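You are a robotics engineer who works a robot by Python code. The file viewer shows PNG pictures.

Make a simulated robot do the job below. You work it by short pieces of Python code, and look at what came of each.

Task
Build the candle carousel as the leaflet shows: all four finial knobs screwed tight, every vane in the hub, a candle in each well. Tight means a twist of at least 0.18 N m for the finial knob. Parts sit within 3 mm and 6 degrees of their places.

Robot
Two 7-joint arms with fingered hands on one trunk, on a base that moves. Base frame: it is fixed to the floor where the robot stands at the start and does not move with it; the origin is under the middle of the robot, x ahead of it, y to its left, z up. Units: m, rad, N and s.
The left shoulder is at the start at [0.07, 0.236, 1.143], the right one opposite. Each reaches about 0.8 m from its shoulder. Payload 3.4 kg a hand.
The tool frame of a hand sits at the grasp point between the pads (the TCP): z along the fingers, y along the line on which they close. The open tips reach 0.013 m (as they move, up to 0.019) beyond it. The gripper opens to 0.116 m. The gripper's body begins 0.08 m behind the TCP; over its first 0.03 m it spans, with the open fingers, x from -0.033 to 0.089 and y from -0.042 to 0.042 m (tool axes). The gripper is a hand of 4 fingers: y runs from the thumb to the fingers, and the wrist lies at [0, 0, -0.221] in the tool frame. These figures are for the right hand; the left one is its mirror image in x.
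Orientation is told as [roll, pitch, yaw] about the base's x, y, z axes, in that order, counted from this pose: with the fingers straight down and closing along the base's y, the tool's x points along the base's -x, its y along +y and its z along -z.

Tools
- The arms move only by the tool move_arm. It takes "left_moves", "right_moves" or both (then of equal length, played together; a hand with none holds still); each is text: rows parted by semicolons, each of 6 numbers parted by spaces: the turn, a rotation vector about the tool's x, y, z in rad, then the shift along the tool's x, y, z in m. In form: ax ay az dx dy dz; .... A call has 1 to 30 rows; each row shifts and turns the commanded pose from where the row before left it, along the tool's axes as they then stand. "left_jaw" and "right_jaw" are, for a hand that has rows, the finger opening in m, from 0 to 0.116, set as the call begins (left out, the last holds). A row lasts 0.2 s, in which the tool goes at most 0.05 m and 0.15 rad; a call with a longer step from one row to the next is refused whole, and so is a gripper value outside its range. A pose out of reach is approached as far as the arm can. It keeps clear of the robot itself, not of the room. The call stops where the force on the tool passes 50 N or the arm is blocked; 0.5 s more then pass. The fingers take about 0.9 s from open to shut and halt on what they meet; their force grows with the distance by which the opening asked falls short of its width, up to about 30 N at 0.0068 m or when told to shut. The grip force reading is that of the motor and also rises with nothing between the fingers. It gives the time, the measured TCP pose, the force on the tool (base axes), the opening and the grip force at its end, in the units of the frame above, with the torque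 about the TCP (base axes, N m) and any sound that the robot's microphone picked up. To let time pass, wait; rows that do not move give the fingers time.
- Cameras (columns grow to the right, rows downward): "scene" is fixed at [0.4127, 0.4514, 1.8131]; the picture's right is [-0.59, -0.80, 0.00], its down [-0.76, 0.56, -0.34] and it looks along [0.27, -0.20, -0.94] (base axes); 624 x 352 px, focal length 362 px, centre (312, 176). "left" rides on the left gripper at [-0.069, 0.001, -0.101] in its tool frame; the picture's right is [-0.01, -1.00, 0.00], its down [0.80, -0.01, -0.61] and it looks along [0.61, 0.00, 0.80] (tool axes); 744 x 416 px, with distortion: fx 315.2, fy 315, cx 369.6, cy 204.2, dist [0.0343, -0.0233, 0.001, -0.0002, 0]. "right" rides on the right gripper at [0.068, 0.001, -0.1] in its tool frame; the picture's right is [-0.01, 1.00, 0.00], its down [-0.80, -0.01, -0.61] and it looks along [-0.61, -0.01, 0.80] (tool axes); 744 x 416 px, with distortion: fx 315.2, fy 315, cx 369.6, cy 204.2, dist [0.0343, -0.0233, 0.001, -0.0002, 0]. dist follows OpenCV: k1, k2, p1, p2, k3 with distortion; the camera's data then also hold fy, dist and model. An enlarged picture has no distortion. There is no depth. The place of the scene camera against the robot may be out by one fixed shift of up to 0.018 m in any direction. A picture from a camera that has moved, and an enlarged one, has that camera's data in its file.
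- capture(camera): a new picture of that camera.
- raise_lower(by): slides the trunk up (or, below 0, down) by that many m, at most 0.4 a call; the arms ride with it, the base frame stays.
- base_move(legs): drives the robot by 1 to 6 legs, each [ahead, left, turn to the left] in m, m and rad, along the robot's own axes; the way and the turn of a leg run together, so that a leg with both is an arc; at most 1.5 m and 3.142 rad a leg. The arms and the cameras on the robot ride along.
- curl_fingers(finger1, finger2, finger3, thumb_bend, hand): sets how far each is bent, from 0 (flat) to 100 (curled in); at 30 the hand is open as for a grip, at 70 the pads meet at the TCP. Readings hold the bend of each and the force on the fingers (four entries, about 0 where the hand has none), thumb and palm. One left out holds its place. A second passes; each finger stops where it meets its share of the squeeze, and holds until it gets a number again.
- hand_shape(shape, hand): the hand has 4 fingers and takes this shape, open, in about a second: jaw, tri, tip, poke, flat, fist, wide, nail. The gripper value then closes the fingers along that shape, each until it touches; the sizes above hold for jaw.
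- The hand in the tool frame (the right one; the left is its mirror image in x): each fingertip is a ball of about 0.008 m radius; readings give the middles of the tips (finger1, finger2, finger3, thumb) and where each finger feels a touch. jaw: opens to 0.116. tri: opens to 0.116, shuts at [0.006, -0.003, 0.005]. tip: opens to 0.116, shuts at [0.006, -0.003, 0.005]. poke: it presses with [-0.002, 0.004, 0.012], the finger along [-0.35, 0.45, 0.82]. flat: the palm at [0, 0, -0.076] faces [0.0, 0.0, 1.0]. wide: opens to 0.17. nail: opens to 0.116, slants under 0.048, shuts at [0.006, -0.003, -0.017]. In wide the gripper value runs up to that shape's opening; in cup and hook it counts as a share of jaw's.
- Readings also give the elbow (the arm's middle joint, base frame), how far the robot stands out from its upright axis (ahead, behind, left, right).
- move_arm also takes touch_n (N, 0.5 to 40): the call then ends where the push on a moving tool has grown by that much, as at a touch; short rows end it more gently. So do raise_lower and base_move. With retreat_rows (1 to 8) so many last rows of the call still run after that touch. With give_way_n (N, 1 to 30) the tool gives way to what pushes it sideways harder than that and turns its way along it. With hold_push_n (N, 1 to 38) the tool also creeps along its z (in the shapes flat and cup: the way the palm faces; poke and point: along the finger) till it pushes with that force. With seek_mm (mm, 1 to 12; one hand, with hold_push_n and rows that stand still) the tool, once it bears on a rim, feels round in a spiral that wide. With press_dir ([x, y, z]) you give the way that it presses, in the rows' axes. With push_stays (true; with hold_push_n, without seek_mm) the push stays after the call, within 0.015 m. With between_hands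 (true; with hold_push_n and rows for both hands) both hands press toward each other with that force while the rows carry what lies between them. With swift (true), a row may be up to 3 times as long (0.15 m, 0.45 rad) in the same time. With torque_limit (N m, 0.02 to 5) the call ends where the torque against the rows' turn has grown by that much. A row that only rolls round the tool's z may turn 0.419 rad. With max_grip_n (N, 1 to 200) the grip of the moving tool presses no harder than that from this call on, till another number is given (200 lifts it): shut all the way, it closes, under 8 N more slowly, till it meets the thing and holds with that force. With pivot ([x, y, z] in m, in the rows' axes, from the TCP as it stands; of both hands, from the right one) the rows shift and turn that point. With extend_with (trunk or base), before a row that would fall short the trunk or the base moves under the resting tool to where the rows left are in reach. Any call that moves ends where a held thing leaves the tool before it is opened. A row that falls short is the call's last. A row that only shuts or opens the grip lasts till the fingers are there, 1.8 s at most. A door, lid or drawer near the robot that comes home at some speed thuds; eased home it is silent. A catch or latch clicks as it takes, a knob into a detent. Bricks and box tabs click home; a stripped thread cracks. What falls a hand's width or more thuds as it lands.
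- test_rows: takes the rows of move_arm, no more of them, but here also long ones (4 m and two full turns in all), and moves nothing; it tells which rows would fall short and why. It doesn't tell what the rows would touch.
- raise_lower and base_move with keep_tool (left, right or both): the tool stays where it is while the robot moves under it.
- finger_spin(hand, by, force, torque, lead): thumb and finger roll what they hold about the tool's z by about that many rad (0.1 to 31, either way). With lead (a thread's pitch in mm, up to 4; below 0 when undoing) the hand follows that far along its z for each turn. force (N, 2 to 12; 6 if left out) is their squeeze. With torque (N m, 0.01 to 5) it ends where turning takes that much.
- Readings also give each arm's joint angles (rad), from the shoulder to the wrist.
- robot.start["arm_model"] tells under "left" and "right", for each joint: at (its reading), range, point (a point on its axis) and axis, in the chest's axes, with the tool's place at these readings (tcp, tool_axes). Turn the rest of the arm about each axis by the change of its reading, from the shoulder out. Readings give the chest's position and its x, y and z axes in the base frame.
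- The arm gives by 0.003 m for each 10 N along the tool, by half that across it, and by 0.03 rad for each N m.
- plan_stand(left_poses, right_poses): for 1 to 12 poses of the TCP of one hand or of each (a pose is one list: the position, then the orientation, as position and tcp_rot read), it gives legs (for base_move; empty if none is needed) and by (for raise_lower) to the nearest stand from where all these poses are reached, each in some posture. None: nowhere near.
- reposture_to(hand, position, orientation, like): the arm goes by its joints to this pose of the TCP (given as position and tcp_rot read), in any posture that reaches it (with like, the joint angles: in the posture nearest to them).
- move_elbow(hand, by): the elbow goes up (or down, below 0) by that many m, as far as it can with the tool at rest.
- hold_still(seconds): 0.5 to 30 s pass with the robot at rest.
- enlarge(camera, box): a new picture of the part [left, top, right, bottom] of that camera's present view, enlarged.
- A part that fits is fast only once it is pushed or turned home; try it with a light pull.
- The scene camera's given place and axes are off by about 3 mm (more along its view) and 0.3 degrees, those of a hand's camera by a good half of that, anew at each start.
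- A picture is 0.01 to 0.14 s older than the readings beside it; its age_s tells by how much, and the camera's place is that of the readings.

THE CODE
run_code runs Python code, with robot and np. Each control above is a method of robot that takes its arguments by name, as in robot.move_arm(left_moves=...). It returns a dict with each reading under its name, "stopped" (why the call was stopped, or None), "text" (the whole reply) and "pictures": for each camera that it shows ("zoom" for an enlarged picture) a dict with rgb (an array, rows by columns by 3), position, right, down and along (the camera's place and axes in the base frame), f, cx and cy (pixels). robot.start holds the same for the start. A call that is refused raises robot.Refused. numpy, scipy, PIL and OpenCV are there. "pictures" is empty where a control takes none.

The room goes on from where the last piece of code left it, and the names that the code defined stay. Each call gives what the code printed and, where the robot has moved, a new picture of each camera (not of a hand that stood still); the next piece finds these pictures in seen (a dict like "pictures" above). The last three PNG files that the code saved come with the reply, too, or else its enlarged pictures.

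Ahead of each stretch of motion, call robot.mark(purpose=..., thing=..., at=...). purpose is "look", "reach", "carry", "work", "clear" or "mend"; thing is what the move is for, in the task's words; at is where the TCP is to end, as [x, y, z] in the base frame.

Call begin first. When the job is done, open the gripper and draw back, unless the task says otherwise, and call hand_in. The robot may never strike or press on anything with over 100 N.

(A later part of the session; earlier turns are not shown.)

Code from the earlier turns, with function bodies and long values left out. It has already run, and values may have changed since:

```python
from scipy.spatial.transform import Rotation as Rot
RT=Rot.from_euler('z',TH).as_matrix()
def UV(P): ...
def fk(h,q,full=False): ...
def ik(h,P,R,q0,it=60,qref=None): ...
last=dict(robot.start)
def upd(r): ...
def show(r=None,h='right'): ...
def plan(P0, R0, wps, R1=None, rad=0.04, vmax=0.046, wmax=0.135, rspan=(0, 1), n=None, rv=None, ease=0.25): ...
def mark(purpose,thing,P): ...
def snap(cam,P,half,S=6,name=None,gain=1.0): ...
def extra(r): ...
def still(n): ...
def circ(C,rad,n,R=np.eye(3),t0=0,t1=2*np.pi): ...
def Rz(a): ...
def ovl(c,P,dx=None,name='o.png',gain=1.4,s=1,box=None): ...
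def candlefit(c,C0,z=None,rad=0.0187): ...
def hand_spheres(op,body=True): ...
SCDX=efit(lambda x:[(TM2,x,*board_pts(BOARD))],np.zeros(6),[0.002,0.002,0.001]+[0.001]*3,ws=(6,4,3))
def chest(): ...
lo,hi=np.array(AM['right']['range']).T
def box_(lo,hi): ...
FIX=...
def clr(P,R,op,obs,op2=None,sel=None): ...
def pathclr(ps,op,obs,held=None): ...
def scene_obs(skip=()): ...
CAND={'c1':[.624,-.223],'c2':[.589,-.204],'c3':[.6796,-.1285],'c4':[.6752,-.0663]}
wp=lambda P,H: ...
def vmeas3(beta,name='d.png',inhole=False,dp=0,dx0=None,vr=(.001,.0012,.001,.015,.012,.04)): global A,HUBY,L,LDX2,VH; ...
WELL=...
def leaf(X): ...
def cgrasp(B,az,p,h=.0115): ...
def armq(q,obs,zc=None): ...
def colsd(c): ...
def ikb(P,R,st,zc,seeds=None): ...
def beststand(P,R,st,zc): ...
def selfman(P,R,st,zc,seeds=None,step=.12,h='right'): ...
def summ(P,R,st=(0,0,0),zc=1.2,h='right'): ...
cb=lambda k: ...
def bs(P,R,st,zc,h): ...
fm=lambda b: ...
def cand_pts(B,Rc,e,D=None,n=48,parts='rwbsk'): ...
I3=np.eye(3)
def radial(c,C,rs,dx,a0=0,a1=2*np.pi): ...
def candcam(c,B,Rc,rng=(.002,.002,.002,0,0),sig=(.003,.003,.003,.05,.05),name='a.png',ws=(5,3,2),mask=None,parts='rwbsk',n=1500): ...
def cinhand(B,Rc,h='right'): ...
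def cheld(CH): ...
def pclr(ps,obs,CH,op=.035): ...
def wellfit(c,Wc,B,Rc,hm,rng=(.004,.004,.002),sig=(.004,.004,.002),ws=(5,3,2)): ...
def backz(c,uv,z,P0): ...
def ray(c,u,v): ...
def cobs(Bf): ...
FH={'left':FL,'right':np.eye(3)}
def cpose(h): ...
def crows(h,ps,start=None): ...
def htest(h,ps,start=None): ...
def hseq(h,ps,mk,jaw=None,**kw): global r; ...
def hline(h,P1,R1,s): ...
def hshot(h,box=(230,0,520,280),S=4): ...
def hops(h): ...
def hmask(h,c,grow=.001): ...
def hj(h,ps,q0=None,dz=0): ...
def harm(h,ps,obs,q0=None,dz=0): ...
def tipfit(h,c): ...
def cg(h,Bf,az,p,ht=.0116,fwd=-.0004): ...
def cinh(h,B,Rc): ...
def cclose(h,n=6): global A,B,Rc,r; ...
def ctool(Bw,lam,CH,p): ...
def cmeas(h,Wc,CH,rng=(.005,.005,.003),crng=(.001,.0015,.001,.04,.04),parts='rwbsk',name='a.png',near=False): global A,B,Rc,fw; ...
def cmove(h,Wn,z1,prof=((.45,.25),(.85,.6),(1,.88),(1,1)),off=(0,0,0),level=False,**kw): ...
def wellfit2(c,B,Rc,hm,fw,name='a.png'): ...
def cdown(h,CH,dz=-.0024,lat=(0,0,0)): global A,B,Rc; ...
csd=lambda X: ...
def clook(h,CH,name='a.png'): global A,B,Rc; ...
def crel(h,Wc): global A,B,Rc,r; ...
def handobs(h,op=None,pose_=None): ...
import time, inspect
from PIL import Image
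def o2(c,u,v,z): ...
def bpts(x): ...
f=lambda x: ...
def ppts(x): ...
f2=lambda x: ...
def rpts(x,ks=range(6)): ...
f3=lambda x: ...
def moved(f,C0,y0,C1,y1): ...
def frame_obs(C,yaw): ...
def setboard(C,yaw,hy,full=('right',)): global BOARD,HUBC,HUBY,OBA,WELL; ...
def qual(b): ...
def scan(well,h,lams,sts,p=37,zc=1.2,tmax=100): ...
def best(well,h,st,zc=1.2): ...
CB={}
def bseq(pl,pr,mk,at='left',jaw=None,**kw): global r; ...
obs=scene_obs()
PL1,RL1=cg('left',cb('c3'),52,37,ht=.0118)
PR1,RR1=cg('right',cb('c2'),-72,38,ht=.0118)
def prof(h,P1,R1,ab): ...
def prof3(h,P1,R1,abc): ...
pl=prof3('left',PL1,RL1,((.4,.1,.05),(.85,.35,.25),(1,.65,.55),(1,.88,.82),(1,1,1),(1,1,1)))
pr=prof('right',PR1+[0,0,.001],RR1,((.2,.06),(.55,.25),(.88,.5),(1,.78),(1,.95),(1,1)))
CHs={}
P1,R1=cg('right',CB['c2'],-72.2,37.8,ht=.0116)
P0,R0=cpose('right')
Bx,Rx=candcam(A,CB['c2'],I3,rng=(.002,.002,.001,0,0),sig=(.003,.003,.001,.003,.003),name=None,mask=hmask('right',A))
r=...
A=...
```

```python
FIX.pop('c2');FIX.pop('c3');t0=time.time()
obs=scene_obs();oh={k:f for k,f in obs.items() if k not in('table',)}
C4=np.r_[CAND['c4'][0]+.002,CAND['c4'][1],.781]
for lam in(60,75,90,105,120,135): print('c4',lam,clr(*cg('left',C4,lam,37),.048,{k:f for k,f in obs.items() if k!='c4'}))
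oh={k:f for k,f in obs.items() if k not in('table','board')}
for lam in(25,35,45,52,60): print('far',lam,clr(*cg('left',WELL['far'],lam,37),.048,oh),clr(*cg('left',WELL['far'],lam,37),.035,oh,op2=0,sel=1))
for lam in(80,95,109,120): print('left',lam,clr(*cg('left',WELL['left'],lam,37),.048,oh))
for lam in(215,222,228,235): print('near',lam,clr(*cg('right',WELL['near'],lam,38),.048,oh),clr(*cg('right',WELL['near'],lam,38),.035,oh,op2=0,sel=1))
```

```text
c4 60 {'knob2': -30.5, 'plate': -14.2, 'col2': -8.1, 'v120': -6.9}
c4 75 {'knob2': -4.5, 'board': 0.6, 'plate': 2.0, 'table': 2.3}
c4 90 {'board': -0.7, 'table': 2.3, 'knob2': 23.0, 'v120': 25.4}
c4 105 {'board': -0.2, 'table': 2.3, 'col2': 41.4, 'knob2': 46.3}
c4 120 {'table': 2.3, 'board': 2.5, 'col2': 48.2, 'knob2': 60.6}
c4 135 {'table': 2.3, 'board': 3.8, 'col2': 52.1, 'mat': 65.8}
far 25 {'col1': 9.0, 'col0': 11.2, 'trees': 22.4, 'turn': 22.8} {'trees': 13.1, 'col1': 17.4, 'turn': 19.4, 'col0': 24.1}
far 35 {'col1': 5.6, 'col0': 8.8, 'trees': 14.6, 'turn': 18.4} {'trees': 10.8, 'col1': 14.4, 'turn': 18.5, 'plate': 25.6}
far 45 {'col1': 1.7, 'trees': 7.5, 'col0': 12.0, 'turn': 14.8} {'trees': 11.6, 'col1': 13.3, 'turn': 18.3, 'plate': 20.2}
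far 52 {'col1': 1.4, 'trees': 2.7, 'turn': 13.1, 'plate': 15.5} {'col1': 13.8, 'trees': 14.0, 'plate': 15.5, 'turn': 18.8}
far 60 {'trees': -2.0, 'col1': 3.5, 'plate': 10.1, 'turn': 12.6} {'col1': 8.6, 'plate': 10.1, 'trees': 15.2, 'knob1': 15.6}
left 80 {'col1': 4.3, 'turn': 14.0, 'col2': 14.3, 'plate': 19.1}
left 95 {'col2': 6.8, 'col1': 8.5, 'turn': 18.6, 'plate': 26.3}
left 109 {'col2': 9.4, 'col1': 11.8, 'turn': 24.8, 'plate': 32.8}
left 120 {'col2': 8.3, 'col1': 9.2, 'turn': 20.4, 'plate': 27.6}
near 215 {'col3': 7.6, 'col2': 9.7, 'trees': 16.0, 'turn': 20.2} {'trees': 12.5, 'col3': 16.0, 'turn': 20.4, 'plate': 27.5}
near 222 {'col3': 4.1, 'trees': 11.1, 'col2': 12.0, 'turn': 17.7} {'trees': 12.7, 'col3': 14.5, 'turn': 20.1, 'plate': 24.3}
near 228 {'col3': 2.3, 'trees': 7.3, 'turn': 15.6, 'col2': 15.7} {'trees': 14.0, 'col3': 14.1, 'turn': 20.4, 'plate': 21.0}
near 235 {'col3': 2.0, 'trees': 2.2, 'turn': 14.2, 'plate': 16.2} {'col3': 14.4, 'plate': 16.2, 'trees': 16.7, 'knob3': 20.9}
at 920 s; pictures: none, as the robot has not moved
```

```python
t0=time.time()
for lam,p in((90,31),(105,31),(100,33),(110,33)): print('c4',lam,p,clr(*cg('left',C4,lam,p),.048,{k:f for k,f in obs.items() if k!='c4'}),clr(*cg('left',WELL['left'],105,p),.044,oh))
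TG=[('left',cg('left',WELL['far'],38,37)),('left',cg('left',C4,100,32)),('left',cg('left',WELL['left'],105,32)),('right',cg('right',WELL['near'],225,38))]
for th in(-10,-20,-30):
  for du in(-.06,-.02):
    for dv in(.0,.07):
        o=[bs(P,R_,(du,dv,th),1.2,h) for h,(P,R_) in TG];print((du,dv,th),' | '.join('--' if b is None else f'm{b[0]:.2f} a{b[1]*1000:.0f} c{b[2]*1000:.0f} q7 {b[3][6]:.1f}' for b in o))
print(time.time()-t0,{k:v for k,v in last.items() if 'stand' in k or 'out' in k})
```

```text
c4 90 31 {'board': 0.2, 'table': 2.2, 'v180': 20.2, 'knob2': 21.1} {'col2': 8.7, 'col1': 9.2, 'turn': 18.4, 'plate': 22.6}
c4 105 31 {'board': 0.1, 'table': 2.2, 'v180': 33.1, 'col2': 43.1} {'col2': 8.7, 'col1': 9.2, 'turn': 18.4, 'plate': 22.6}
c4 100 33 {'board': -0.3, 'table': 2.2, 'v180': 35.3, 'knob2': 37.4} {'col2': 9.4, 'col1': 10.9, 'turn': 19.7, 'plate': 26.0}
c4 110 33 {'board': 0.5, 'table': 2.2, 'col2': 43.7, 'v180': 43.8} {'col2': 9.4, 'col1': 10.9, 'turn': 19.7, 'plate': 26.0}
(-0.06, 0.0, -10) -- | m0.30 a41 c68 q7 1.9 | m0.44 a41 c187 q7 1.3 | m0.19 a52 c102 q7 2.3
(-0.06, 0.07, -10) -- | m0.34 a30 c87 q7 2.3 | m0.50 a41 c168 q7 1.5 | m0.31 a52 c106 q7 1.9
(-0.02, 0.0, -10) m0.43 a34 c199 q7 -0.5 | m0.15 a38 c34 q7 2.0 | m0.31 a41 c158 q7 1.4 | m0.08 a52 c68 q7 2.4
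(-0.02, 0.07, -10) m0.52 a32 c171 q7 -0.5 | m0.22 a23 c48 q7 2.4 | m0.37 a41 c137 q7 1.6 | m0.20 a52 c69 q7 1.8
(-0.06, 0.0, -20) m0.43 a32 c223 q7 -0.6 | m0.17 a43 c48 q7 1.9 | m0.31 a41 c188 q7 1.4 | m0.32 a52 c119 q7 2.3
(-0.06, 0.07, -20) m0.61 a31 c198 q7 -0.5 | m0.20 a28 c77 q7 2.3 | m0.35 a41 c166 q7 1.6 | m0.43 a52 c124 q7 2.0
(-0.02, 0.0, -20) m0.59 a46 c240 q7 -0.4 | m0.01 a41 c14 q7 1.9 | m0.18 a41 c151 q7 1.6 | m0.20 a52 c81 q7 2.3
(-0.02, 0.07, -20) m0.76 a47 c217 q7 -0.3 | m0.09 a15 c40 q7 2.6 | m0.23 a24 c76 q7 1.0 | m0.32 a52 c92 q7 1.9
(-0.06, 0.0, -30) m0.51 a42 c261 q7 -0.5 | m0.06 a44 c32 q7 1.6 | m0.21 a41 c190 q7 1.9 | m0.47 a52 c118 q7 2.3
(-0.06, 0.07, -30) m0.62 a46 c242 q7 -0.4 | m0.07 a26 c57 q7 2.3 | m0.23 a41 c162 q7 1.8 | m0.59 a52 c142 q7 2.0
(-0.02, 0.0, -30) m0.80 a47 c273 q7 -0.3 | -- | m0.10 a41 c157 q7 1.9 | m0.34 a52 c83 q7 2.3
(-0.02, 0.07, -30) m0.82 a47 c253 q7 -0.2 | -- | m0.11 a41 c113 q7 1.2 | m0.46 a52 c111 q7 1.9
13.659089088439941 {'stands out': [0.547, 0.263, 0.289, 0.56], "left joints allow a turn about the tool's z of": [3.142, -2.793], "right joints allow a turn about the tool's z of": [2.967, -2.967], 'right hand out of reach, approached as far as the arm can': 'row 2 (row 2: joint 4 at its end (1 is at the shoulder); short by 0.03 m and 0.017 rad)'}
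at 920 s; pictures: none, as the robot has not moved
```

```python
t0=time.time()
for lam,p,op in((109,35,.044),(115,35,.044),(120,35,.044),(125,35,.046),(120,37,.046)): print('c4',lam,p,op,clr(*cg('left',C4,lam,p),op,{k:f for k,f in obs.items() if k!='c4'}))
TG=[('left',cg('left',WELL['far'],40,37)),('left',cg('left',C4,115,35)),('left',cg('left',WELL['left'],105,35)),('right',cg('right',WELL['near'],225,38))]
for zc in(1.2,1.24):
 for th in(-12,-20):
  for du in(-.07,-.045):
    for dv in(.05,.10):
        o=[bs(P,R_,(du,dv,th),zc,h) for h,(P,R_) in TG];print(zc,(du,dv,th),' | '.join('--' if b is None else f'm{b[0]:.2f} a{b[1]*1000:.0f} c{b[2]*1000:.0f} q7 {b[3][6]:.1f}' for b in o))
print(time.time()-t0,[k for k in last.keys()])
```

```text
c4 109 35 0.044 {'board': 1.7, 'table': 2.1, 'col2': 43.5, 'v180': 49.5}
c4 115 35 0.044 {'table': 2.1, 'board': 2.7, 'col2': 46.0, 'v180': 54.6}
c4 120 35 0.044 {'table': 2.1, 'board': 3.8, 'col2': 48.6, 'v180': 58.7}
c4 125 35 0.046 {'table': 2.1, 'board': 3.4, 'col2': 51.4, 'v180': 62.7}
c4 120 37 0.046 {'table': 2.2, 'board': 3.0, 'col2': 48.4, 'knob2': 60.6}
1.2 (-0.07, 0.05, -12) -- | m0.06 a52 c62 q7 2.8 | m0.48 a51 c180 q7 1.4 | m0.32 a52 c117 q7 2.0
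1.2 (-0.07, 0.1, -12) -- | m0.14 a50 c72 q7 2.8 | m0.54 a51 c167 q7 1.5 | m0.41 a52 c136 q7 2.1
1.2 (-0.045, 0.05, -12) m0.52 a23 c176 q7 -0.5 | m0.00 a39 c37 q7 3.0 | m0.39 a51 c160 q7 1.5 | m0.25 a52 c92 q7 2.0
1.2 (-0.045, 0.1, -12) -- | m0.11 a34 c48 q7 -2.8 | m0.45 a51 c151 q7 1.6 | m0.32 a52 c111 q7 1.9
1.2 (-0.07, 0.05, -20) m0.61 a27 c203 q7 -0.5 | -- | m0.37 a51 c181 q7 1.5 | m0.42 a52 c127 q7 2.0
1.2 (-0.07, 0.1, -20) m0.41 a21 c176 q7 -0.5 | m0.07 a30 c69 q7 -2.9 | m0.41 a51 c168 q7 1.7 | m0.53 a52 c145 q7 1.9
1.2 (-0.045, 0.05, -20) m0.53 a41 c217 q7 -0.4 | -- | m0.28 a51 c158 q7 1.6 | m0.35 a52 c108 q7 2.0
1.2 (-0.045, 0.1, -20) m0.71 a39 c197 q7 -0.3 | m0.06 a22 c45 q7 -2.8 | m0.33 a51 c148 q7 1.7 | m0.44 a52 c128 q7 2.0
1.24 (-0.07, 0.05, -12) -- | -- | m0.58 a51 c179 q7 1.4 | m0.26 a52 c104 q7 1.9
1.24 (-0.07, 0.1, -12) -- | m0.06 a49 c73 q7 2.9 | m0.64 a51 c151 q7 1.3 | m0.39 a52 c122 q7 1.7
1.24 (-0.045, 0.05, -12) -- | -- | m0.50 a51 c159 q7 1.5 | m0.19 a52 c82 q7 1.8
1.24 (-0.045, 0.1, -12) -- | m0.02 a35 c48 q7 -2.9 | m0.55 a51 c149 q7 1.6 | m0.33 a52 c98 q7 1.6
1.24 (-0.07, 0.05, -20) m0.40 a20 c179 q7 -0.6 | -- | m0.47 a51 c180 q7 1.5 | m0.36 a52 c119 q7 2.0
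1.24 (-0.07, 0.1, -20) -- | -- | m0.52 a51 c167 q7 1.6 | m0.48 a52 c133 q7 1.8
1.24 (-0.045, 0.05, -20) m0.53 a38 c203 q7 -0.5 | -- | m0.39 a51 c158 q7 1.6 | m0.29 a52 c95 q7 1.9
1.24 (-0.045, 0.1, -20) m0.53 a34 c178 q7 -0.5 | -- | m0.44 a51 c146 q7 1.7 | m0.41 a52 c113 q7 1.7
16.496963262557983 ['stopped', 'text', 'clock', 'left_position', 'left_tcp_rot', 'left_wrist_force', 'left_moment', 'left_grip_width', 'left_grasp_force', 'left_shape', 'left_bend', 'left_finger forces', 'left_fingertips', 'left_joint angles', 'left_elbow', 'right_position', 'right_tcp_rot', 'right_wrist_force', 'right_moment', 'right_grip_width', 'right_grasp_force', 'right_shape', 'right_bend', 'right_finger forces', 'right_fingertips', 'right_joint angles', 'right_elbow', 'trunk travel left (down, up)', 'robot x, y, heading', 'stands out', 'chest position', 'chest axes', 'pictures', 'arm_model', "left joints allow a turn about the tool's z of", "right joints allow a turn about the tool's z of", 'right hand out of reach, approached as far as the arm can', 'left_mean force', 'right_mean force', 'right_touch', 'stopped in row 8 (right hand)', 'stopped in row 4 (right hand)', 'stopped in row 10 (right hand)', 'stopped in row 7 (right hand)', 'stopped in row 11 (right hand)', 'stopped in row 6 (right hand)', 'stopped in row 3 (right hand)', 'stopped in row 12 (right hand)', 'stopped in row 30 (right hand)', 'stopped in row 16 (right hand)', 'stopped in row 9 (right hand)', 'stopped in row 2 (right hand)', 'stopped in row 22 (right hand)', 'stopped in row 27 (right hand)', 'stopped in row 5 (right hand)', 'left_touch', 'stopped in row 3 (left hand)', 'the left forearm leant on something, up to 7 N']
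at 920 s; pictures: none, as the robot has not moved
```

```python
t0=time.time()
for st in((-.06,.07,-20),(-.06,.05,-16),(-.055,.07,-17)):
  print(st,'far',[('--' if b is None else f'm{b[0]:.2f} a{b[1]*1000:.0f}') for b in [bs(*cg('left',WELL['far'],lam,p),st,1.2,'left') for lam,p in((38,36),(42,36),(46,36))]],'near',summ(*cg('right',WELL['near'],225,38),st,1.2,'right'))
  for lam in(88,95,102):
    for p in(32,37):
        print('  ',lam,p,clr(*cg('left',C4,lam,p),.044,{k:f for k,f in obs.items() if k not in('c4','table')}),summ(*cg('left',C4,lam,p),st,1.2,'left'))
print(last['trunk travel left (down, up)'],last['robot x, y, heading'])
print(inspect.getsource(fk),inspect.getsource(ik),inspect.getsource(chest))
```

```text
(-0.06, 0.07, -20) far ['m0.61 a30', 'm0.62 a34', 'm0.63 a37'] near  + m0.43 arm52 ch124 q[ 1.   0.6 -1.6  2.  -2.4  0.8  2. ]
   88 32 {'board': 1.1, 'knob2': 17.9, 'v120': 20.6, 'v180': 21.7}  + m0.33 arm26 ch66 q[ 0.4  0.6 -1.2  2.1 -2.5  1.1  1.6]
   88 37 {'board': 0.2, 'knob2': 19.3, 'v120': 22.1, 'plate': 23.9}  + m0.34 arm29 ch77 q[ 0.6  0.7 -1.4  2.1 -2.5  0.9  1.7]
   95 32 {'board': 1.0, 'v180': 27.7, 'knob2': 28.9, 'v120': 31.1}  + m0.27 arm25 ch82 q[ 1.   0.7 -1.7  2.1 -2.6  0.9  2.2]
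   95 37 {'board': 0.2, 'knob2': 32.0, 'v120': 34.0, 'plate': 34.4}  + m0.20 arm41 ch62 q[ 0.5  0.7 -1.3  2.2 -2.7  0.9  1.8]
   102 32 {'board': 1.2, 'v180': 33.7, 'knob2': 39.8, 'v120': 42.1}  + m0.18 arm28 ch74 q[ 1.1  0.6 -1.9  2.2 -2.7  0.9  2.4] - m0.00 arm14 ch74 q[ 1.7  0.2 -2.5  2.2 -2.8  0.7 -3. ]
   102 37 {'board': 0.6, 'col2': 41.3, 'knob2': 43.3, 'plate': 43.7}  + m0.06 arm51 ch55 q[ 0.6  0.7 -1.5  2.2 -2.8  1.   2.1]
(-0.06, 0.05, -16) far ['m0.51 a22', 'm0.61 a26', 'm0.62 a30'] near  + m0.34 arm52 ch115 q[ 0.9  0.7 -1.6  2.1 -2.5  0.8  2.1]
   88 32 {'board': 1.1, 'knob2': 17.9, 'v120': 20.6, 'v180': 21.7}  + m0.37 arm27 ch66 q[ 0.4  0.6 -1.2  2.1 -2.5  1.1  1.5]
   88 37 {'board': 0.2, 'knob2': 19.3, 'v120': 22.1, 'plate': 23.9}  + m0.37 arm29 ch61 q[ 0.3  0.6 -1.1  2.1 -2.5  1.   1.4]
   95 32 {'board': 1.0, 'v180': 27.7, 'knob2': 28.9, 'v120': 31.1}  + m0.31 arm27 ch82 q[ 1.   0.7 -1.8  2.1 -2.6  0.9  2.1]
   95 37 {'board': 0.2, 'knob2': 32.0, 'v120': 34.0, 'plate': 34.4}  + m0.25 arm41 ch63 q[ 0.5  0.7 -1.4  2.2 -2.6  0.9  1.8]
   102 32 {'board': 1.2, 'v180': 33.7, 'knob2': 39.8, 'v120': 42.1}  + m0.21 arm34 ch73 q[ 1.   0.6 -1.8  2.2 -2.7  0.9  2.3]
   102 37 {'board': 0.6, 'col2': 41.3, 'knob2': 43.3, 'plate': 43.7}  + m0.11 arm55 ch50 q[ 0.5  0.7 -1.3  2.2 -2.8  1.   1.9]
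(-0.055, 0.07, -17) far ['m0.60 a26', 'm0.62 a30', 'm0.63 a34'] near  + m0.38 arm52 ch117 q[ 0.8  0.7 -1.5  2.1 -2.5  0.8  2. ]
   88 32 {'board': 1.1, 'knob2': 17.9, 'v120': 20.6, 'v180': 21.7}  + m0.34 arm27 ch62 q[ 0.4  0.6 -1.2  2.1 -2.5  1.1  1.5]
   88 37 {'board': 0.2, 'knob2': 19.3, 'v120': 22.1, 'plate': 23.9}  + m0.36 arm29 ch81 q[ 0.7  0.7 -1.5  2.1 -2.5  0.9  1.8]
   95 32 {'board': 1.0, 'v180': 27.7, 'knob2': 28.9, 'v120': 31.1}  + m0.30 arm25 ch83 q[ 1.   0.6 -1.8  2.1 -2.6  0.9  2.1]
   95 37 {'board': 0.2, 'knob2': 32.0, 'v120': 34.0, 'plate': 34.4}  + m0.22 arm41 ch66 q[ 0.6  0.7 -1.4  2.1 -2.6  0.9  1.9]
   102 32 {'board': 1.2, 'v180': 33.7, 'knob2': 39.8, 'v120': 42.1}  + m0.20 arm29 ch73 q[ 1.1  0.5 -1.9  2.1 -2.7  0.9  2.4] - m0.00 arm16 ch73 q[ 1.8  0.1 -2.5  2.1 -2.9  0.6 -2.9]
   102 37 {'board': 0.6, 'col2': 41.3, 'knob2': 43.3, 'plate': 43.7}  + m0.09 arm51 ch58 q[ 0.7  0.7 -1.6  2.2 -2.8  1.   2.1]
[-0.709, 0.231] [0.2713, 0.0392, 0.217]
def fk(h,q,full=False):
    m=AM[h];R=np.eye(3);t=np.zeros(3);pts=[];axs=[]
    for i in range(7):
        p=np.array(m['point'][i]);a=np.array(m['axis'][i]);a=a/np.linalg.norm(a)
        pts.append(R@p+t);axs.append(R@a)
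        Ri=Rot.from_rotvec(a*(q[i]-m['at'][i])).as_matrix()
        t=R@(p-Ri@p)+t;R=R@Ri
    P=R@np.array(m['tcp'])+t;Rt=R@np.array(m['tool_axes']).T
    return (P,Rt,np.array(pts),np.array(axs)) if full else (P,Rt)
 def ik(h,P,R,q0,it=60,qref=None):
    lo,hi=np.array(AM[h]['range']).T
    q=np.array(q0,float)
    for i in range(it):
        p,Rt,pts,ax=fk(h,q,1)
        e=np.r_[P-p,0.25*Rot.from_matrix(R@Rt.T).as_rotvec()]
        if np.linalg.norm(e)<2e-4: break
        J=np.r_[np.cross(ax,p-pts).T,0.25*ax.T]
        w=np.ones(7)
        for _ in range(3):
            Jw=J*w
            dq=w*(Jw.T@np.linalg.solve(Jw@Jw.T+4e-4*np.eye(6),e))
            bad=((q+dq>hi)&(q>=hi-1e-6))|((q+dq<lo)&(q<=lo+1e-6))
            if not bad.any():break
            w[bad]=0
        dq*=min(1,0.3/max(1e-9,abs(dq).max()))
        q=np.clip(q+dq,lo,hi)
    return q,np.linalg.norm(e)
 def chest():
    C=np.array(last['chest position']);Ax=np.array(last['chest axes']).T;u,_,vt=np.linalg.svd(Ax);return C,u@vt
at 920 s; pictures: none, as the robot has not moved
```

```python
def chT():
    C,Ax=chest();return UV(C),RT.T@Ax
def standT(u,v,hd,zc=1.2005): return np.array([u,v,zc]),Rz(np.radians(hd))
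def simq(h,ps,ch,q0):
    C,Ax=ch;q=np.array(q0,float);out=[]
    for P,R_ in ps:
        q,e=ik(h,Ax.T@(P-C),Ax.T@R_@FH[h],q);out.append(np.r_[q,e])
    return np.array(out)
def armS(h,q,ch):
    C,Ax=ch;p,Rt,pts,ax=fk(h,q[:7],1);S_,E,Wr=[C+Ax@pts[i] for i in(1,3,5)];a4=Ax@ax[3];a6=Ax@ax[5];t=np.linspace(0,1,10)[:,None]
    return np.r_[np.c_[E+(Wr-E)*t,np.full(10,.048)],np.c_[S_+(E-S_)*t[3:],np.full(7,.055)],np.c_[E+a4*np.array([[-.035],[.035]]),[.047,.047]],np.c_[Wr+a6*np.array([[-.03],[.03]]),[.042,.042]]]
def armclr(h,q,ch,obs):
    S=armS(h,q,ch);d={k:((f(S[:,:3])-S[:,3]).min())*1000 for k,f in obs.items()};k=min(d,key=d.get);return round(d[k]),k
CHB=box_([-.12,-.15,-.35],[.135,.15,.3])
def simrep(h,ps,ch=None,q0=None,CH=None,op=.035,op2=0,skip=(),full=False):
    ch=ch or chT();q0=last[h+'_joint angles'] if q0 is None else q0;Q=simq(h,ps,ch,q0);o={k:f for k,f in scene_obs().items() if k not in skip}
    a=[armclr(h,q,ch,o) for q in Q];c=[round(float(min((CHB((armS(h,q,ch)[:10,:3]-ch[0])@ch[1])-.05).min(),(CHB((P+hand_spheres(op)[:,:3]@R_.T-ch[0])@ch[1])-hand_spheres(op)[:,3]).min()))*1000) for q,(P,R_) in zip(Q,ps)]
    hc=[next(iter(clr(P,R_,op,o,op2=op2,sel=1).items()))[::-1] for P,R_ in ps];m=np.minimum(Q[:,:7]-lo,hi-Q[:,:7])
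    if CH is not None: cc=[min((round(float(f(P+cheld(CH)@R_.T).min())*1000),k) for k,f in o.items()) for P,R_ in ps]
    print(h,'n',len(ps),'arm',min(a),'end',a[-1],'chest',min(c),'hand',min(hc),'held',min(cc) if CH is not None else '','m %.2f j%d'%(m.min(),m.min(0).argmin()+1),'err %.4f'%Q[:,7].max(),'step %.2f'%abs(np.diff(np.r_[[q0],Q[:,:7]],axis=0)).max(),'q',Q[-1,:7].round(2),'E',armS(h,Q[-1],ch)[0,:3].round(3))
    if full: print(' arm',a,'\n hand',hc,'\n held',cc if CH is not None else '')
    return Q[-1,:7]
def ride(pose_,c0,c1):
    Q=c1[1]@c0[1].T;return c1[0]+Q@(pose_[0]-c0[0]),Q@pose_[1]
c1=chT();c2=standT(.276,.371,-20.2);print(armclr('left',np.array(last['left_joint angles']),c1,scene_obs()))
PL0,RL0=cpose('left');PR0,RR0=cpose('right')
PLa,RLa=ctool(np.array([.74,.02,1.085]),58,CHs['left'],37);PRa,RRa=ctool(np.array([.60,-.20,.90]),-100,CHs['right'],38)
pl=plan(PL0,RL0,[PL0+[0,0,.05],PLa],RLa,rad=.03,rspan=(.15,1),vmax=.04);pr=plan(PR0,RR0,[PR0+[0,0,.05],PRa],RRa,rad=.02,rspan=(.3,1),n=len(pl))
qL=simrep('left',pl,CH=CHs['left'],full=True);qR=simrep('right',pr,CH=CHs['right'])
for k in np.linspace(0,1,9):
    ck=standT(.2766,-.028+.399*k,-.39-19.8*k);o=scene_obs();print(round(k,2),[(ride(p,c1,ck)[0].round(3),armclr(h,q,ck,o),pclr([ride(p,c1,ck)],o,CHs[h])) for h,q,p in(('left',qL,pl[-1]),('right',qR,pr[-1]))])
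```

```text
(33, 'v180')
left n 12 arm (8, 'v180') end (85, 'v180') chest 131 hand (8.7, 'mat') held (7, 'mat') m 0.30 j6 err 0.0001 step 0.10 q [ 1.44  0.51 -1.11  1.42 -1.13  1.71  0.46] E [0.596 0.316 1.182]
 arm [(33, 'v180'), (29, 'v180'), (23, 'v180'), (12, 'v180'), (8, 'v180'), (16, 'v180'), (29, 'v180'), (44, 'v180'), (61, 'v180'), (74, 'v180'), (82, 'v180'), (85, 'v180')] 
 hand [(8.7, 'mat'), (28.3, 'mat'), (59.7, 'mat'), (92.3, 'mat'), (123.9, 'mat'), (144.2, 'v240'), (131.1, 'v240'), (120.8, 'v240'), (121.0, 'v240'), (129.3, 'v240'), (135.4, 'v240'), (136.5, 'v240')] 
 held [(7, 'mat'), (27, 'mat'), (58, 'mat'), (91, 'mat'), (122, 'mat'), (154, 'mat'), (186, 'mat'), (189, 'v240'), (168, 'v240'), (155, 'v240'), (149, 'v240'), (148, 'v240')]
right n 12 arm (137, 'crack') end (243, 'crack') chest 134 hand (6.2, 'rest2') held (4, 'mat') m 0.11 j4 err 0.0001 step 0.12 q [ 1.33  1.51 -1.72  2.4  -1.45  0.77  0.87] E [ 0.382 -0.538  1.184]
0.0 [(array([0.733, 0.009, 1.112]), (85, 'v180'), [('v240', 137, 'v240', 149)]), (array([ 0.604, -0.188,  0.927]), (244, 'crack'), [('rest2', 91, 'rest2', 89)])]
0.12 [(array([0.735, 0.039, 1.112]), (78, 'v120'), [('v240', 118, 'v240', 123)]), (array([ 0.596, -0.152,  0.927]), (244, 'crack'), [('rest2', 94, 'rest2', 89)])]
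0.25 [(array([0.735, 0.069, 1.112]), (75, 'v120'), [('v240', 96, 'v240', 98)]), (array([ 0.589, -0.116,  0.927]), (244, 'rest2'), [('rest1', 100, 'rest1', 93)])]
0.38 [(array([0.734, 0.099, 1.112]), (78, 'v120'), [('v240', 75, 'v240', 78)]), (array([ 0.58 , -0.079,  0.927]), (239, 'rest2'), [('rest1', 93, 'rest1', 89)])]
0.5 [(array([0.733, 0.129, 1.112]), (91, 'v120'), [('v240', 61, 'v240', 63)]), (array([ 0.571, -0.042,  0.927]), (238, 'rest2'), [('rest1', 91, 'rest1', 89)])]
0.62 [(array([0.731, 0.16 , 1.112]), (111, 'v120'), [('v240', 57, 'v240', 55)]), (array([ 0.562, -0.005,  0.927]), (241, 'rest2'), [('rest1', 94, 'rest1', 92)])]
0.75 [(array([0.728, 0.19 , 1.112]), (125, 'v60'), [('v240', 61, 'v240', 55)]), (array([0.552, 0.033, 0.927]), (245, 'rest1'), [('rest1', 110, 'rest1', 108)])]
0.88 [(array([0.724, 0.22 , 1.112]), (140, 'v60'), [('v240', 63, 'v240', 58)]), (array([0.541, 0.071, 0.927]), (246, 'rest1'), [('vrack', 110, 'vrack', 99)])]
1.0 [(array([0.719, 0.251, 1.112]), (159, 'v60'), [('v180', 63, 'v240', 61)]), (array([0.53 , 0.11 , 0.927]), (252, 'rest1'), [('vrack', 100, 'vrack', 98)])]
at 920 s; pictures: none, as the robot has not moved
```

```python
def driveclr(qL,qR,pL,pR):
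    o=scene_obs();out=[]
    for h,q,p in(('left',qL,pL),('right',qR,pR)):
        a=[];b=[]
        for k in np.linspace(0,1,11):
            ck=standT(.2766,-.028+.399*k,-.39-19.8*k);a.append(armclr(h,q,ck,o));x=pclr([ride(p,c1,ck)],o,CHs[h])[0];b+=[(x[1],x[0]),(x[3],x[2])]
        out.append((min(a),min(b),ride(p,c1,ck)[0].round(3)))
    return out
for tl,tr,lr in(((.72,-.12,1.085),(.66,-.22,.90),-100),((.76,-.06,1.085),(.68,-.22,.88),-105)):
    PLa,RLa=ctool(np.array(tl),58,CHs['left'],37);PRa,RRa=ctool(np.array(tr),lr,CHs['right'],38)
    pl=plan(PL0,RL0,[PL0+[0,0,.15],PLa],RLa,rad=.06,rspan=(.15,1),vmax=.04);pr=plan(PR0,RR0,[PR0+[0,0,.05],PRa],RRa,rad=.02,rspan=(.3,1),n=len(pl))
    qL=simrep('left',pl,CH=CHs['left']);qR=simrep('right',pr,CH=CHs['right']);print(driveclr(qL,qR,pl[-1],pr[-1]))
    pL=ride(pl[-1],c1,c2);pR=ride(pr[-1],c1,c2)
    Pf,Rf=ctool(WELL['far']+[0,0,.008],40,CHs['left'],37);ra=np.array([np.cos(np.radians(35)),np.sin(np.radians(35)),0])
    p2=plan(*pL,[np.r_[(Pf+ra*.075)[:2],1.115],Pf+ra*.07+[0,0,.05],Pf+ra*.01+[0,0,.012],Pf],Rf,rad=.04,rspan=(0,.6),vmax=.04)
    simrep('left',p2,c2,qL,CHs['left'],full=True)
    Pn,Rn=ctool(WELL['near']+[0,0,.008],225,CHs['right'],38);ra=np.array([np.cos(np.radians(228)),np.sin(np.radians(228)),0])
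    p3=plan(*pR,[Pn+ra*.05+[0,0,.04],Pn+ra*.008+[0,0,.012],Pn],Rn,rad=.03,rspan=(0,.7),vmax=.03)
    simrep('right',p3,c2,qR,CHs['right'],full=True);print()
```

```text
left n 11 arm (26, 'v180') end (91, 'v180') chest 131 hand (8.8, 'mat') held (7, 'mat') m 0.42 j2 err 0.0001 step 0.09 q [ 1.48  0.14 -1.15  1.25 -1.23  1.58  0.6 ] E [0.62  0.217 1.189]
right n 11 arm (137, 'crack') end (244, 'crack') chest 144 hand (7.0, 'rest2') held (5, 'mat') m 0.35 j4 err 0.0001 step 0.10 q [ 1.37  1.39 -1.69  2.16 -1.29  0.83  0.72] E [ 0.415 -0.53   1.18 ]
[((80, 'v180'), (72, 'v240'), array([0.653, 0.126, 1.112])), ((235, 'rest2'), (89, 'rest1'), array([0.58 , 0.07 , 0.928]))]
left n 21 arm (29, 'v60') end (29, 'v60') chest 179 hand (9.2, 'board') held (8, 'board') m 0.00 j6 err 0.0015 step 0.25 q [ 1.11  0.41 -1.28  0.74 -1.29  1.51 -0.3 ] E [0.673 0.565 1.094]
 arm [(114, 'v60'), (115, 'v60'), (117, 'v60'), (121, 'v60'), (128, 'v60'), (137, 'v60'), (145, 'v60'), (153, 'v60'), (158, 'v60'), (161, 'v60'), (158, 'v60'), (135, 'leaf'), (102, 'leaf'), (74, 'leaf'), (55, 'leaf'), (45, 'leaf'), (42, 'leaf'), (48, 'leaf'), (39, 'v60'), (31, 'v60'), (29, 'v60')] 
 hand [(85.6, 'v240'), (79.0, 'v240'), (69.7, 'v240'), (63.2, 'v240'), (63.3, 'v240'), (65.1, 'v240'), (61.1, 'v300'), (65.4, 'v0'), (62.5, 'v0'), (68.6, 'v0'), (64.9, 'v0'), (32.4, 'v0'), (9.7, 'v0'), (28.6, 'v0'), (34.5, 'leaf'), (20.2, 'leaf'), (21.4, 'leaf'), (25.4, 'plate'), (17.2, 'col1'), (12.0, 'board'), (9.2, 'board')] 
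 held [(70, 'v240'), (65, 'v240'), (59, 'v240'), (56, 'v240'), (56, 'v240'), (63, 'v240'), (61, 'v300'), (64, 'v0'), (58, 'v0'), (58, 'v0'), (50, 'v0'), (30, 'v0'), (35, 'v0'), (62, 'v0'), (74, 'plate'), (71, 'leaf'), (44, 'board'), (30, 'board'), (18, 'board'), (11, 'board'), (8, 'board')]
right n 11 arm (52, 'v180') end (52, 'v180') chest 121 hand (9.9, 'board') held (8, 'board') m 0.24 j4 err 0.0002 step 0.25 q [ 1.12  0.63 -1.75  2.02 -2.4   0.74  2.08] E [ 0.407 -0.078  1.093]
 arm [(237, 'rest1'), (233, 'v240'), (211, 'v240'), (187, 'v240'), (165, 'v240'), (141, 'v240'), (114, 'v180'), (87, 'v180'), (65, 'v180'), (54, 'v180'), (52, 'v180')] 
 hand [(99.1, 'vrack'), (93.4, 'vrack'), (85.9, 'vrack'), (77.2, 'vrack'), (66.1, 'plate'), (53.1, 'col3'), (41.2, 'knob3'), (25.6, 'plate'), (13.6, 'col3'), (13.5, 'col3'), (9.9, 'board')] 
 held [(96, 'vrack'), (91, 'vrack'), (84, 'vrack'), (75, 'vrack'), (68, 'vrack'), (63, 'board'), (51, 'board'), (38, 'board'), (23, 'board'), (12, 'board'), (8, 'board')]

left n 12 arm (27, 'v180') end (87, 'v180') chest 131 hand (8.3, 'mat') held (7, 'mat') m 0.33 j6 err 0.0001 step 0.09 q [ 1.49  0.24 -1.14  1.15 -1.2   1.67  0.45] E [0.617 0.243 1.192]
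right n 12 arm (137, 'crack') end (225, 'crack') chest 144 hand (6.9, 'rest2') held (5, 'mat') m 0.42 j4 err 0.0001 step 0.10 q [ 1.34  1.34 -1.72  2.1  -1.34  0.75  0.8 ] E [ 0.428 -0.526  1.175]
[((82, 'v180'), (56, 'v240'), array([0.711, 0.169, 1.112])), ((216, 'rest2'), (72, 'rest1'), array([0.6  , 0.063, 0.908]))]
left n 19 arm (29, 'v60') end (29, 'v60') chest 183 hand (9.2, 'board') held (8, 'board') m 0.00 j6 err 0.0014 step 0.25 q [ 1.13  0.41 -1.31  0.74 -1.27  1.5  -0.3 ] E [0.674 0.565 1.096]
 arm [(123, 'v60'), (125, 'v60'), (129, 'v60'), (135, 'v60'), (143, 'v60'), (150, 'v60'), (156, 'v60'), (160, 'v60'), (160, 'v60'), (139, 'leaf'), (106, 'leaf'), (78, 'leaf'), (58, 'leaf'), (47, 'leaf'), (42, 'leaf'), (48, 'leaf'), (40, 'v60'), (32, 'v60'), (29, 'v60')] 
 hand [(61.2, 'v240'), (61.0, 'v240'), (62.3, 'v240'), (66.3, 'v240'), (60.0, 'v300'), (65.6, 'v0'), (61.7, 'v0'), (66.7, 'v0'), (66.5, 'v0'), (36.2, 'v0'), (10.1, 'v0'), (25.1, 'v0'), (37.5, 'leaf'), (21.9, 'leaf'), (20.3, 'leaf'), (26.6, 'plate'), (17.6, 'col1'), (12.2, 'board'), (9.2, 'board')] 
 held [(57, 'v240'), (56, 'v240'), (58, 'v240'), (63, 'v300'), (59, 'v300'), (65, 'v0'), (58, 'v0'), (58, 'v0'), (52, 'v0'), (31, 'v0'), (32, 'v0'), (57, 'v0'), (74, 'plate'), (73, 'leaf'), (48, 'board'), (31, 'board'), (19, 'board'), (11, 'board'), (8, 'board')]
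right n 11 arm (52, 'v180') end (52, 'v180') chest 122 hand (9.9, 'board') held (8, 'board') m 0.26 j4 err 0.0002 step 0.23 q [ 1.12  0.63 -1.75  2.02 -2.4   0.74  2.08] E [ 0.408 -0.078  1.094]
 arm [(218, 'rest1'), (216, 'rest1'), (202, 'v240'), (180, 'v240'), (160, 'v240'), (137, 'v240'), (114, 'v180'), (87, 'v180'), (65, 'v180'), (54, 'v180'), (52, 'v180')] 
 hand [(80.8, 'vrack'), (75.9, 'vrack'), (71.3, 'vrack'), (65.9, 'vrack'), (61.3, 'vrack'), (50.1, 'col3'), (40.5, 'knob3'), (25.4, 'plate'), (13.6, 'col3'), (13.6, 'col3'), (9.9, 'board')] 
 held [(79, 'vrack'), (74, 'vrack'), (69, 'vrack'), (64, 'vrack'), (60, 'vrack'), (58, 'board'), (50, 'board'), (38, 'board'), (23, 'board'), (12, 'board'), (8, 'board')]
at 920 s; pictures: none, as the robot has not moved
```

```python
bseq(pl,pr,('carry','candle'))
print(r['stopped'],UV(np.array(last['left_elbow'])))
print(driveclr(np.array(last['left_joint angles']),np.array(last['right_joint angles']),cpose('left'),cpose('right')))
for h,nm in(('left','a.png'),('right','b.png')):
    A=hshot(h,(230,0,520,250));P0,R0=cpose(h);B,Rc=candcam(A,P0+R0@CHs[h][0],R0@CHs[h][1],rng=(.001,.001,.001,.05,.05),name=None,mask=hmask(h,A));CHs[h]=cinh(h,B,Rc)
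Image.fromarray(np.asarray(robot.capture(camera='scene')['pictures']['scene']['rgb']).astype(np.uint8)).resize((1248,704),Image.LANCZOS).save('a.png')
```

```text
left uvz [ 0.7511 -0.0704  1.1122] rpy [ 0.2 36.8 58.5] w 0.0211 gf 6.0 F [ 0.5 -0.1 -0.3] M [-0.01, 0.03, 0.0] ff [6.4, 0.1, 0.0, 0.1, 6.3, 0.0] q [ 1.49  0.26 -1.14  1.2  -1.2   1.65  0.48] zc 1.2032 t 923.1 stop None
right uvz [ 0.683  -0.2083  0.9059] rpy [  0.7 -37.8  74.7] w 0.0217 gf 6.0 F [ 0.1 -0.3  0. ] M [0.0, 0.01, 0.02] ff [5.5, 0.0, 0.0, 0.0, 5.5, 0.0] q [ 1.33  1.35 -1.72  2.11 -1.34  0.74  0.78] zc 1.2032 t 923.1 stop None
  >> left_touch: [[-0.0172, 0.0199, 0.0047], -, -, [-0.0177, -0.0171, 0.004]]
  >> right_touch: [[0.0184, 0.0195, 0.0042], -, -, [0.018, -0.0184, 0.0043]]
None [0.6186 0.2516 1.1931]
[((82, 'v180'), (58, 'v240'), array([0.709, 0.17 , 1.113])), ((214, 'rest2'), (71, 'rest1'), array([0.598, 0.063, 0.907]))]
efit n 95 inl 81 med 0.43
candle [ 0.7568 -0.0589  1.0848] axis [-0.006 -0.003  1.   ] sd [0.08 0.13 0.08 2.2  2.3 ]
pinch - candle axis mm: forward -0.82 side 1.41 height 11.21 tilt 37.2 roll -0.4
efit n 102 inl 65 med 0.65
candle [ 0.6791 -0.2192  0.8798] axis [0.011 0.002 1.   ] sd [0.05 0.16 0.09 2.59 2.39]
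pinch - candle axis mm: forward -0.03 side -0.05 height 11.55 tilt 38.1 roll -0.1
at 923 s; pictures: scene, right, left, a.png
```

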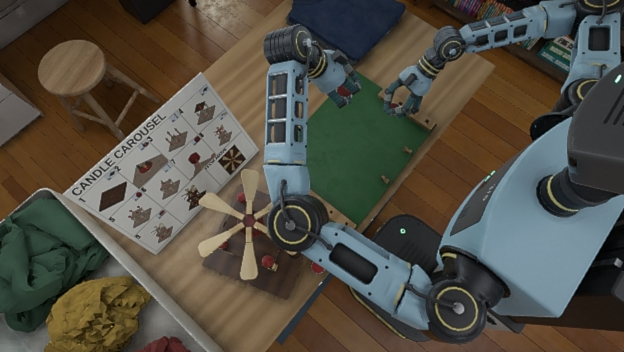

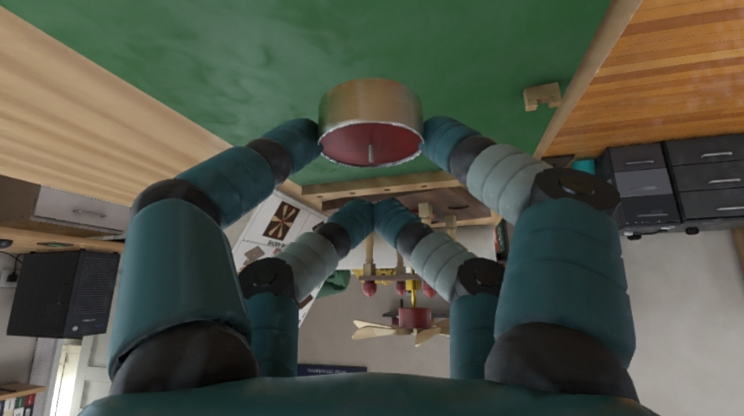

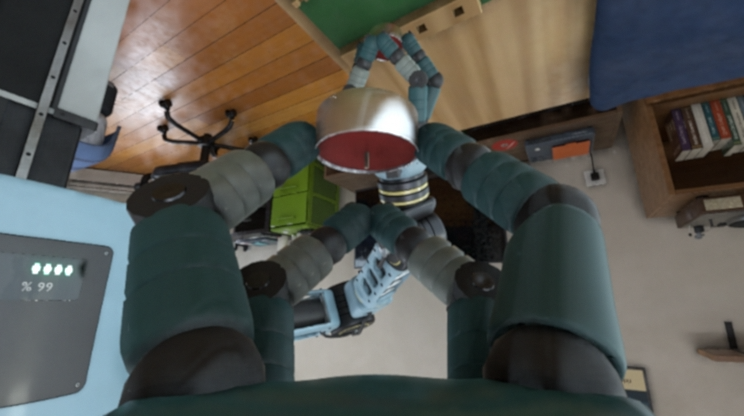

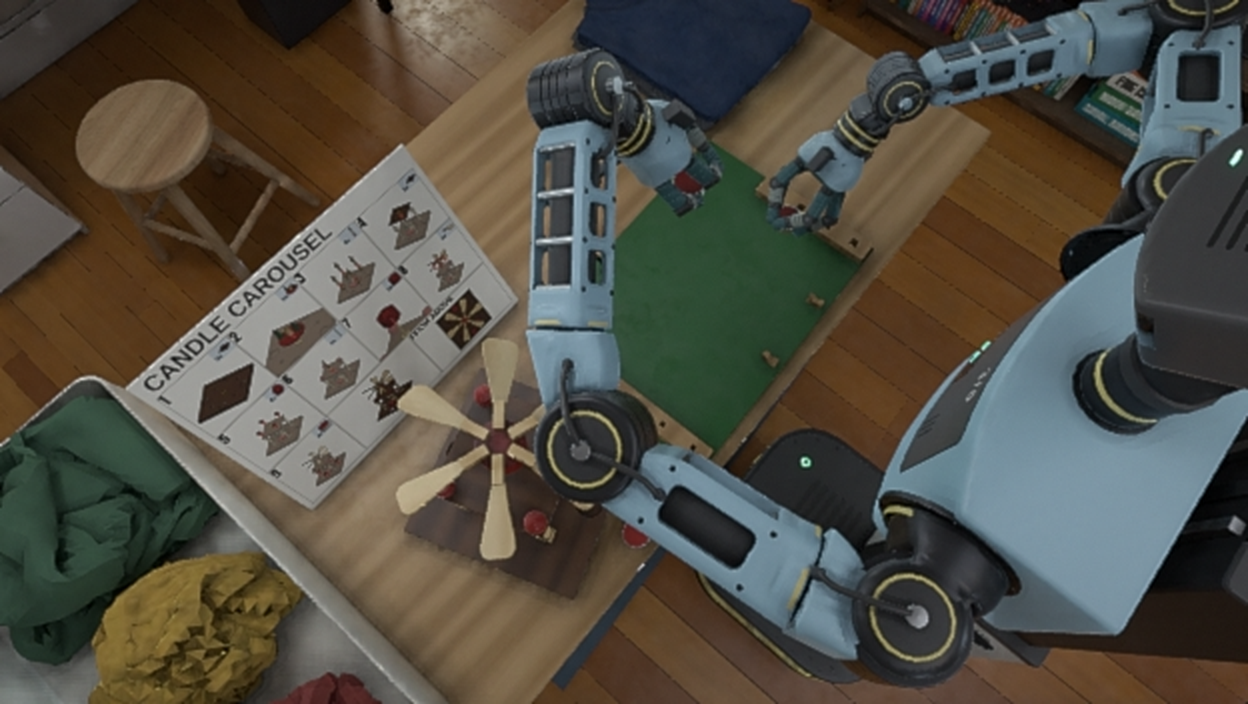

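```python
c1=chT();hd=np.degrees(np.arctan2(c1[1][1,0],c1[1][0,0]));th=np.radians(-20.2-hd);d=Rz(np.radians(-hd))@np.r_[np.array([.276,.371])-c1[0][:2],0];vv=Rz(-th/2)@d/np.sinc(th/2/np.pi);print(hd,vv,th)
mark('carry','candle',ride(cpose('left'),c1,c2)[0]);r=upd(robot.base_move(legs=[[round(vv[0],4),round(vv[1],4),round(th,4)]]));print(r['stopped']);extra(r)
c2=chT();print(c2[0],np.degrees(np.arctan2(c2[1][1,0],c2[1][0,0])))
for h in('left','right'): show(h=h)
```

```text
-0.37970128448943574 [-0.0723  0.3926  0.    ] -0.3459294713144622
None
  >> left_touch: [[-0.0183, 0.0201, 0.005], -, -, [-0.019, -0.0165, 0.0038]]
  >> right_touch: [[0.019, 0.0186, 0.0039], -, -, [0.0178, -0.0187, 0.0039]]
[0.2761 0.3705 1.2021] -20.286808680241624
left uvz [0.7069 0.1681 1.1107] rpy [ 0.3 36.7 38.7] w 0.0211 gf 5.6 F [ 0.6 -0.1  0.3] M [-0.03, -0.02, 0.04] ff [6.3, 0.0, 0.1, 0.1, 6.4, 0.0] q [ 1.49  0.26 -1.14  1.2  -1.2   1.65  0.48] zc 1.2021 t 926.0 stop None
right uvz [0.5967 0.0619 0.9063] rpy [  0.7 -37.8  54.9] w 0.0217 gf 5.8 F [-0.3 -0.   0. ] M [-0.03, 0.0, -0.02] ff [5.4, 0.1, 0.1, 0.0, 5.4, 0.0] q [ 1.33  1.35 -1.72  2.11 -1.34  0.74  0.78] zc 1.2021 t 926.0 stop None
at 926 s; pictures: scene, right, left
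```

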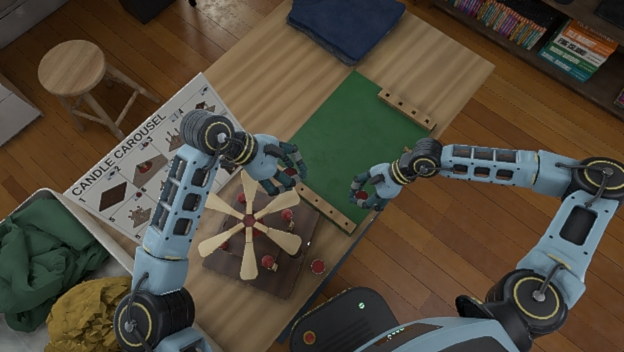

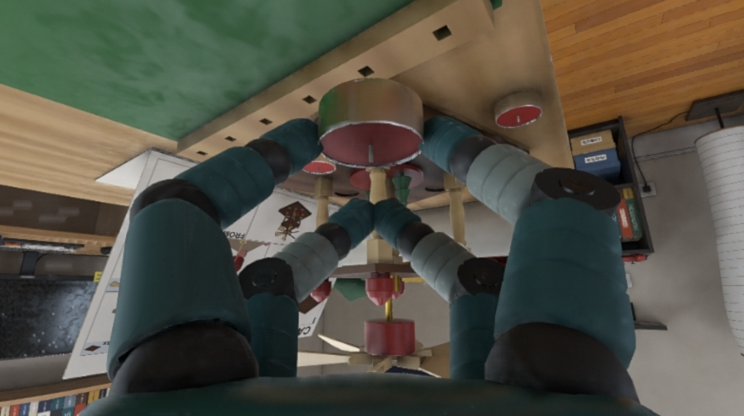

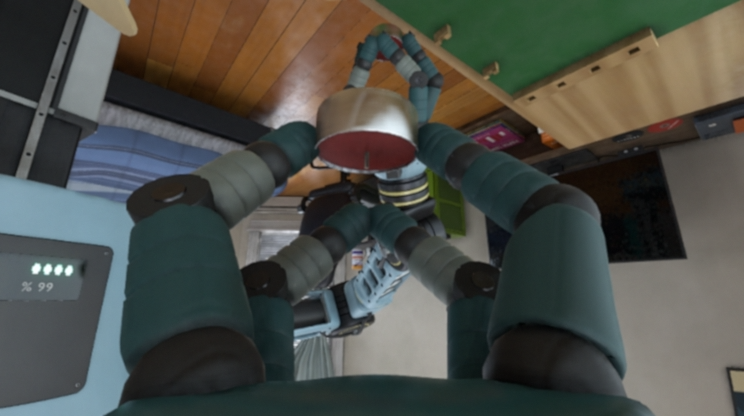

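```python
A=hshot('right',(440,60,600,170),S=6);Bx,Rx=candcam(A,np.r_[CAND['c4'],.781],I3,rng=(.008,.008,.001,0,0),sig=(.005,.005,.0005,.002,.002),name='b.png',mask=lambda P:np.zeros(len(P),bool),n=3000);print('c4 arm - scene',Bx[:2]-CAND['c4'])
for h in('left','right'):
    P0,R0=cpose(h);Ct=P0+R0@CHs[h][0]+[0,0,.015];m=snap('scene',Ct,22);m['dx']=SCDX;C=candlefit(m,Ct);print(h,'arm - scene',Ct-C);ovl(m,circ(C,.0187,40)[0],SCDX,'c.png' if h=='left' else 'a.png',s=3)
```

```text
efit n 123 inl 107 med 0.33
candle [0.5678 0.2537 0.7822] axis [-0.    -0.001  1.   ] sd [0.06 0.41 0.22 1.66 1.7 ]
c4 arm - scene [0.0011 0.0002]
efit n 31 inl 17 med 0.77
left arm - scene [0.0028 0.0005 0.    ]
efit n 35 inl 19 med 0.97
right arm - scene [ 0.0022 -0.0007  0.    ]
at 926 s; pictures: b.png, c.png, a.png
```

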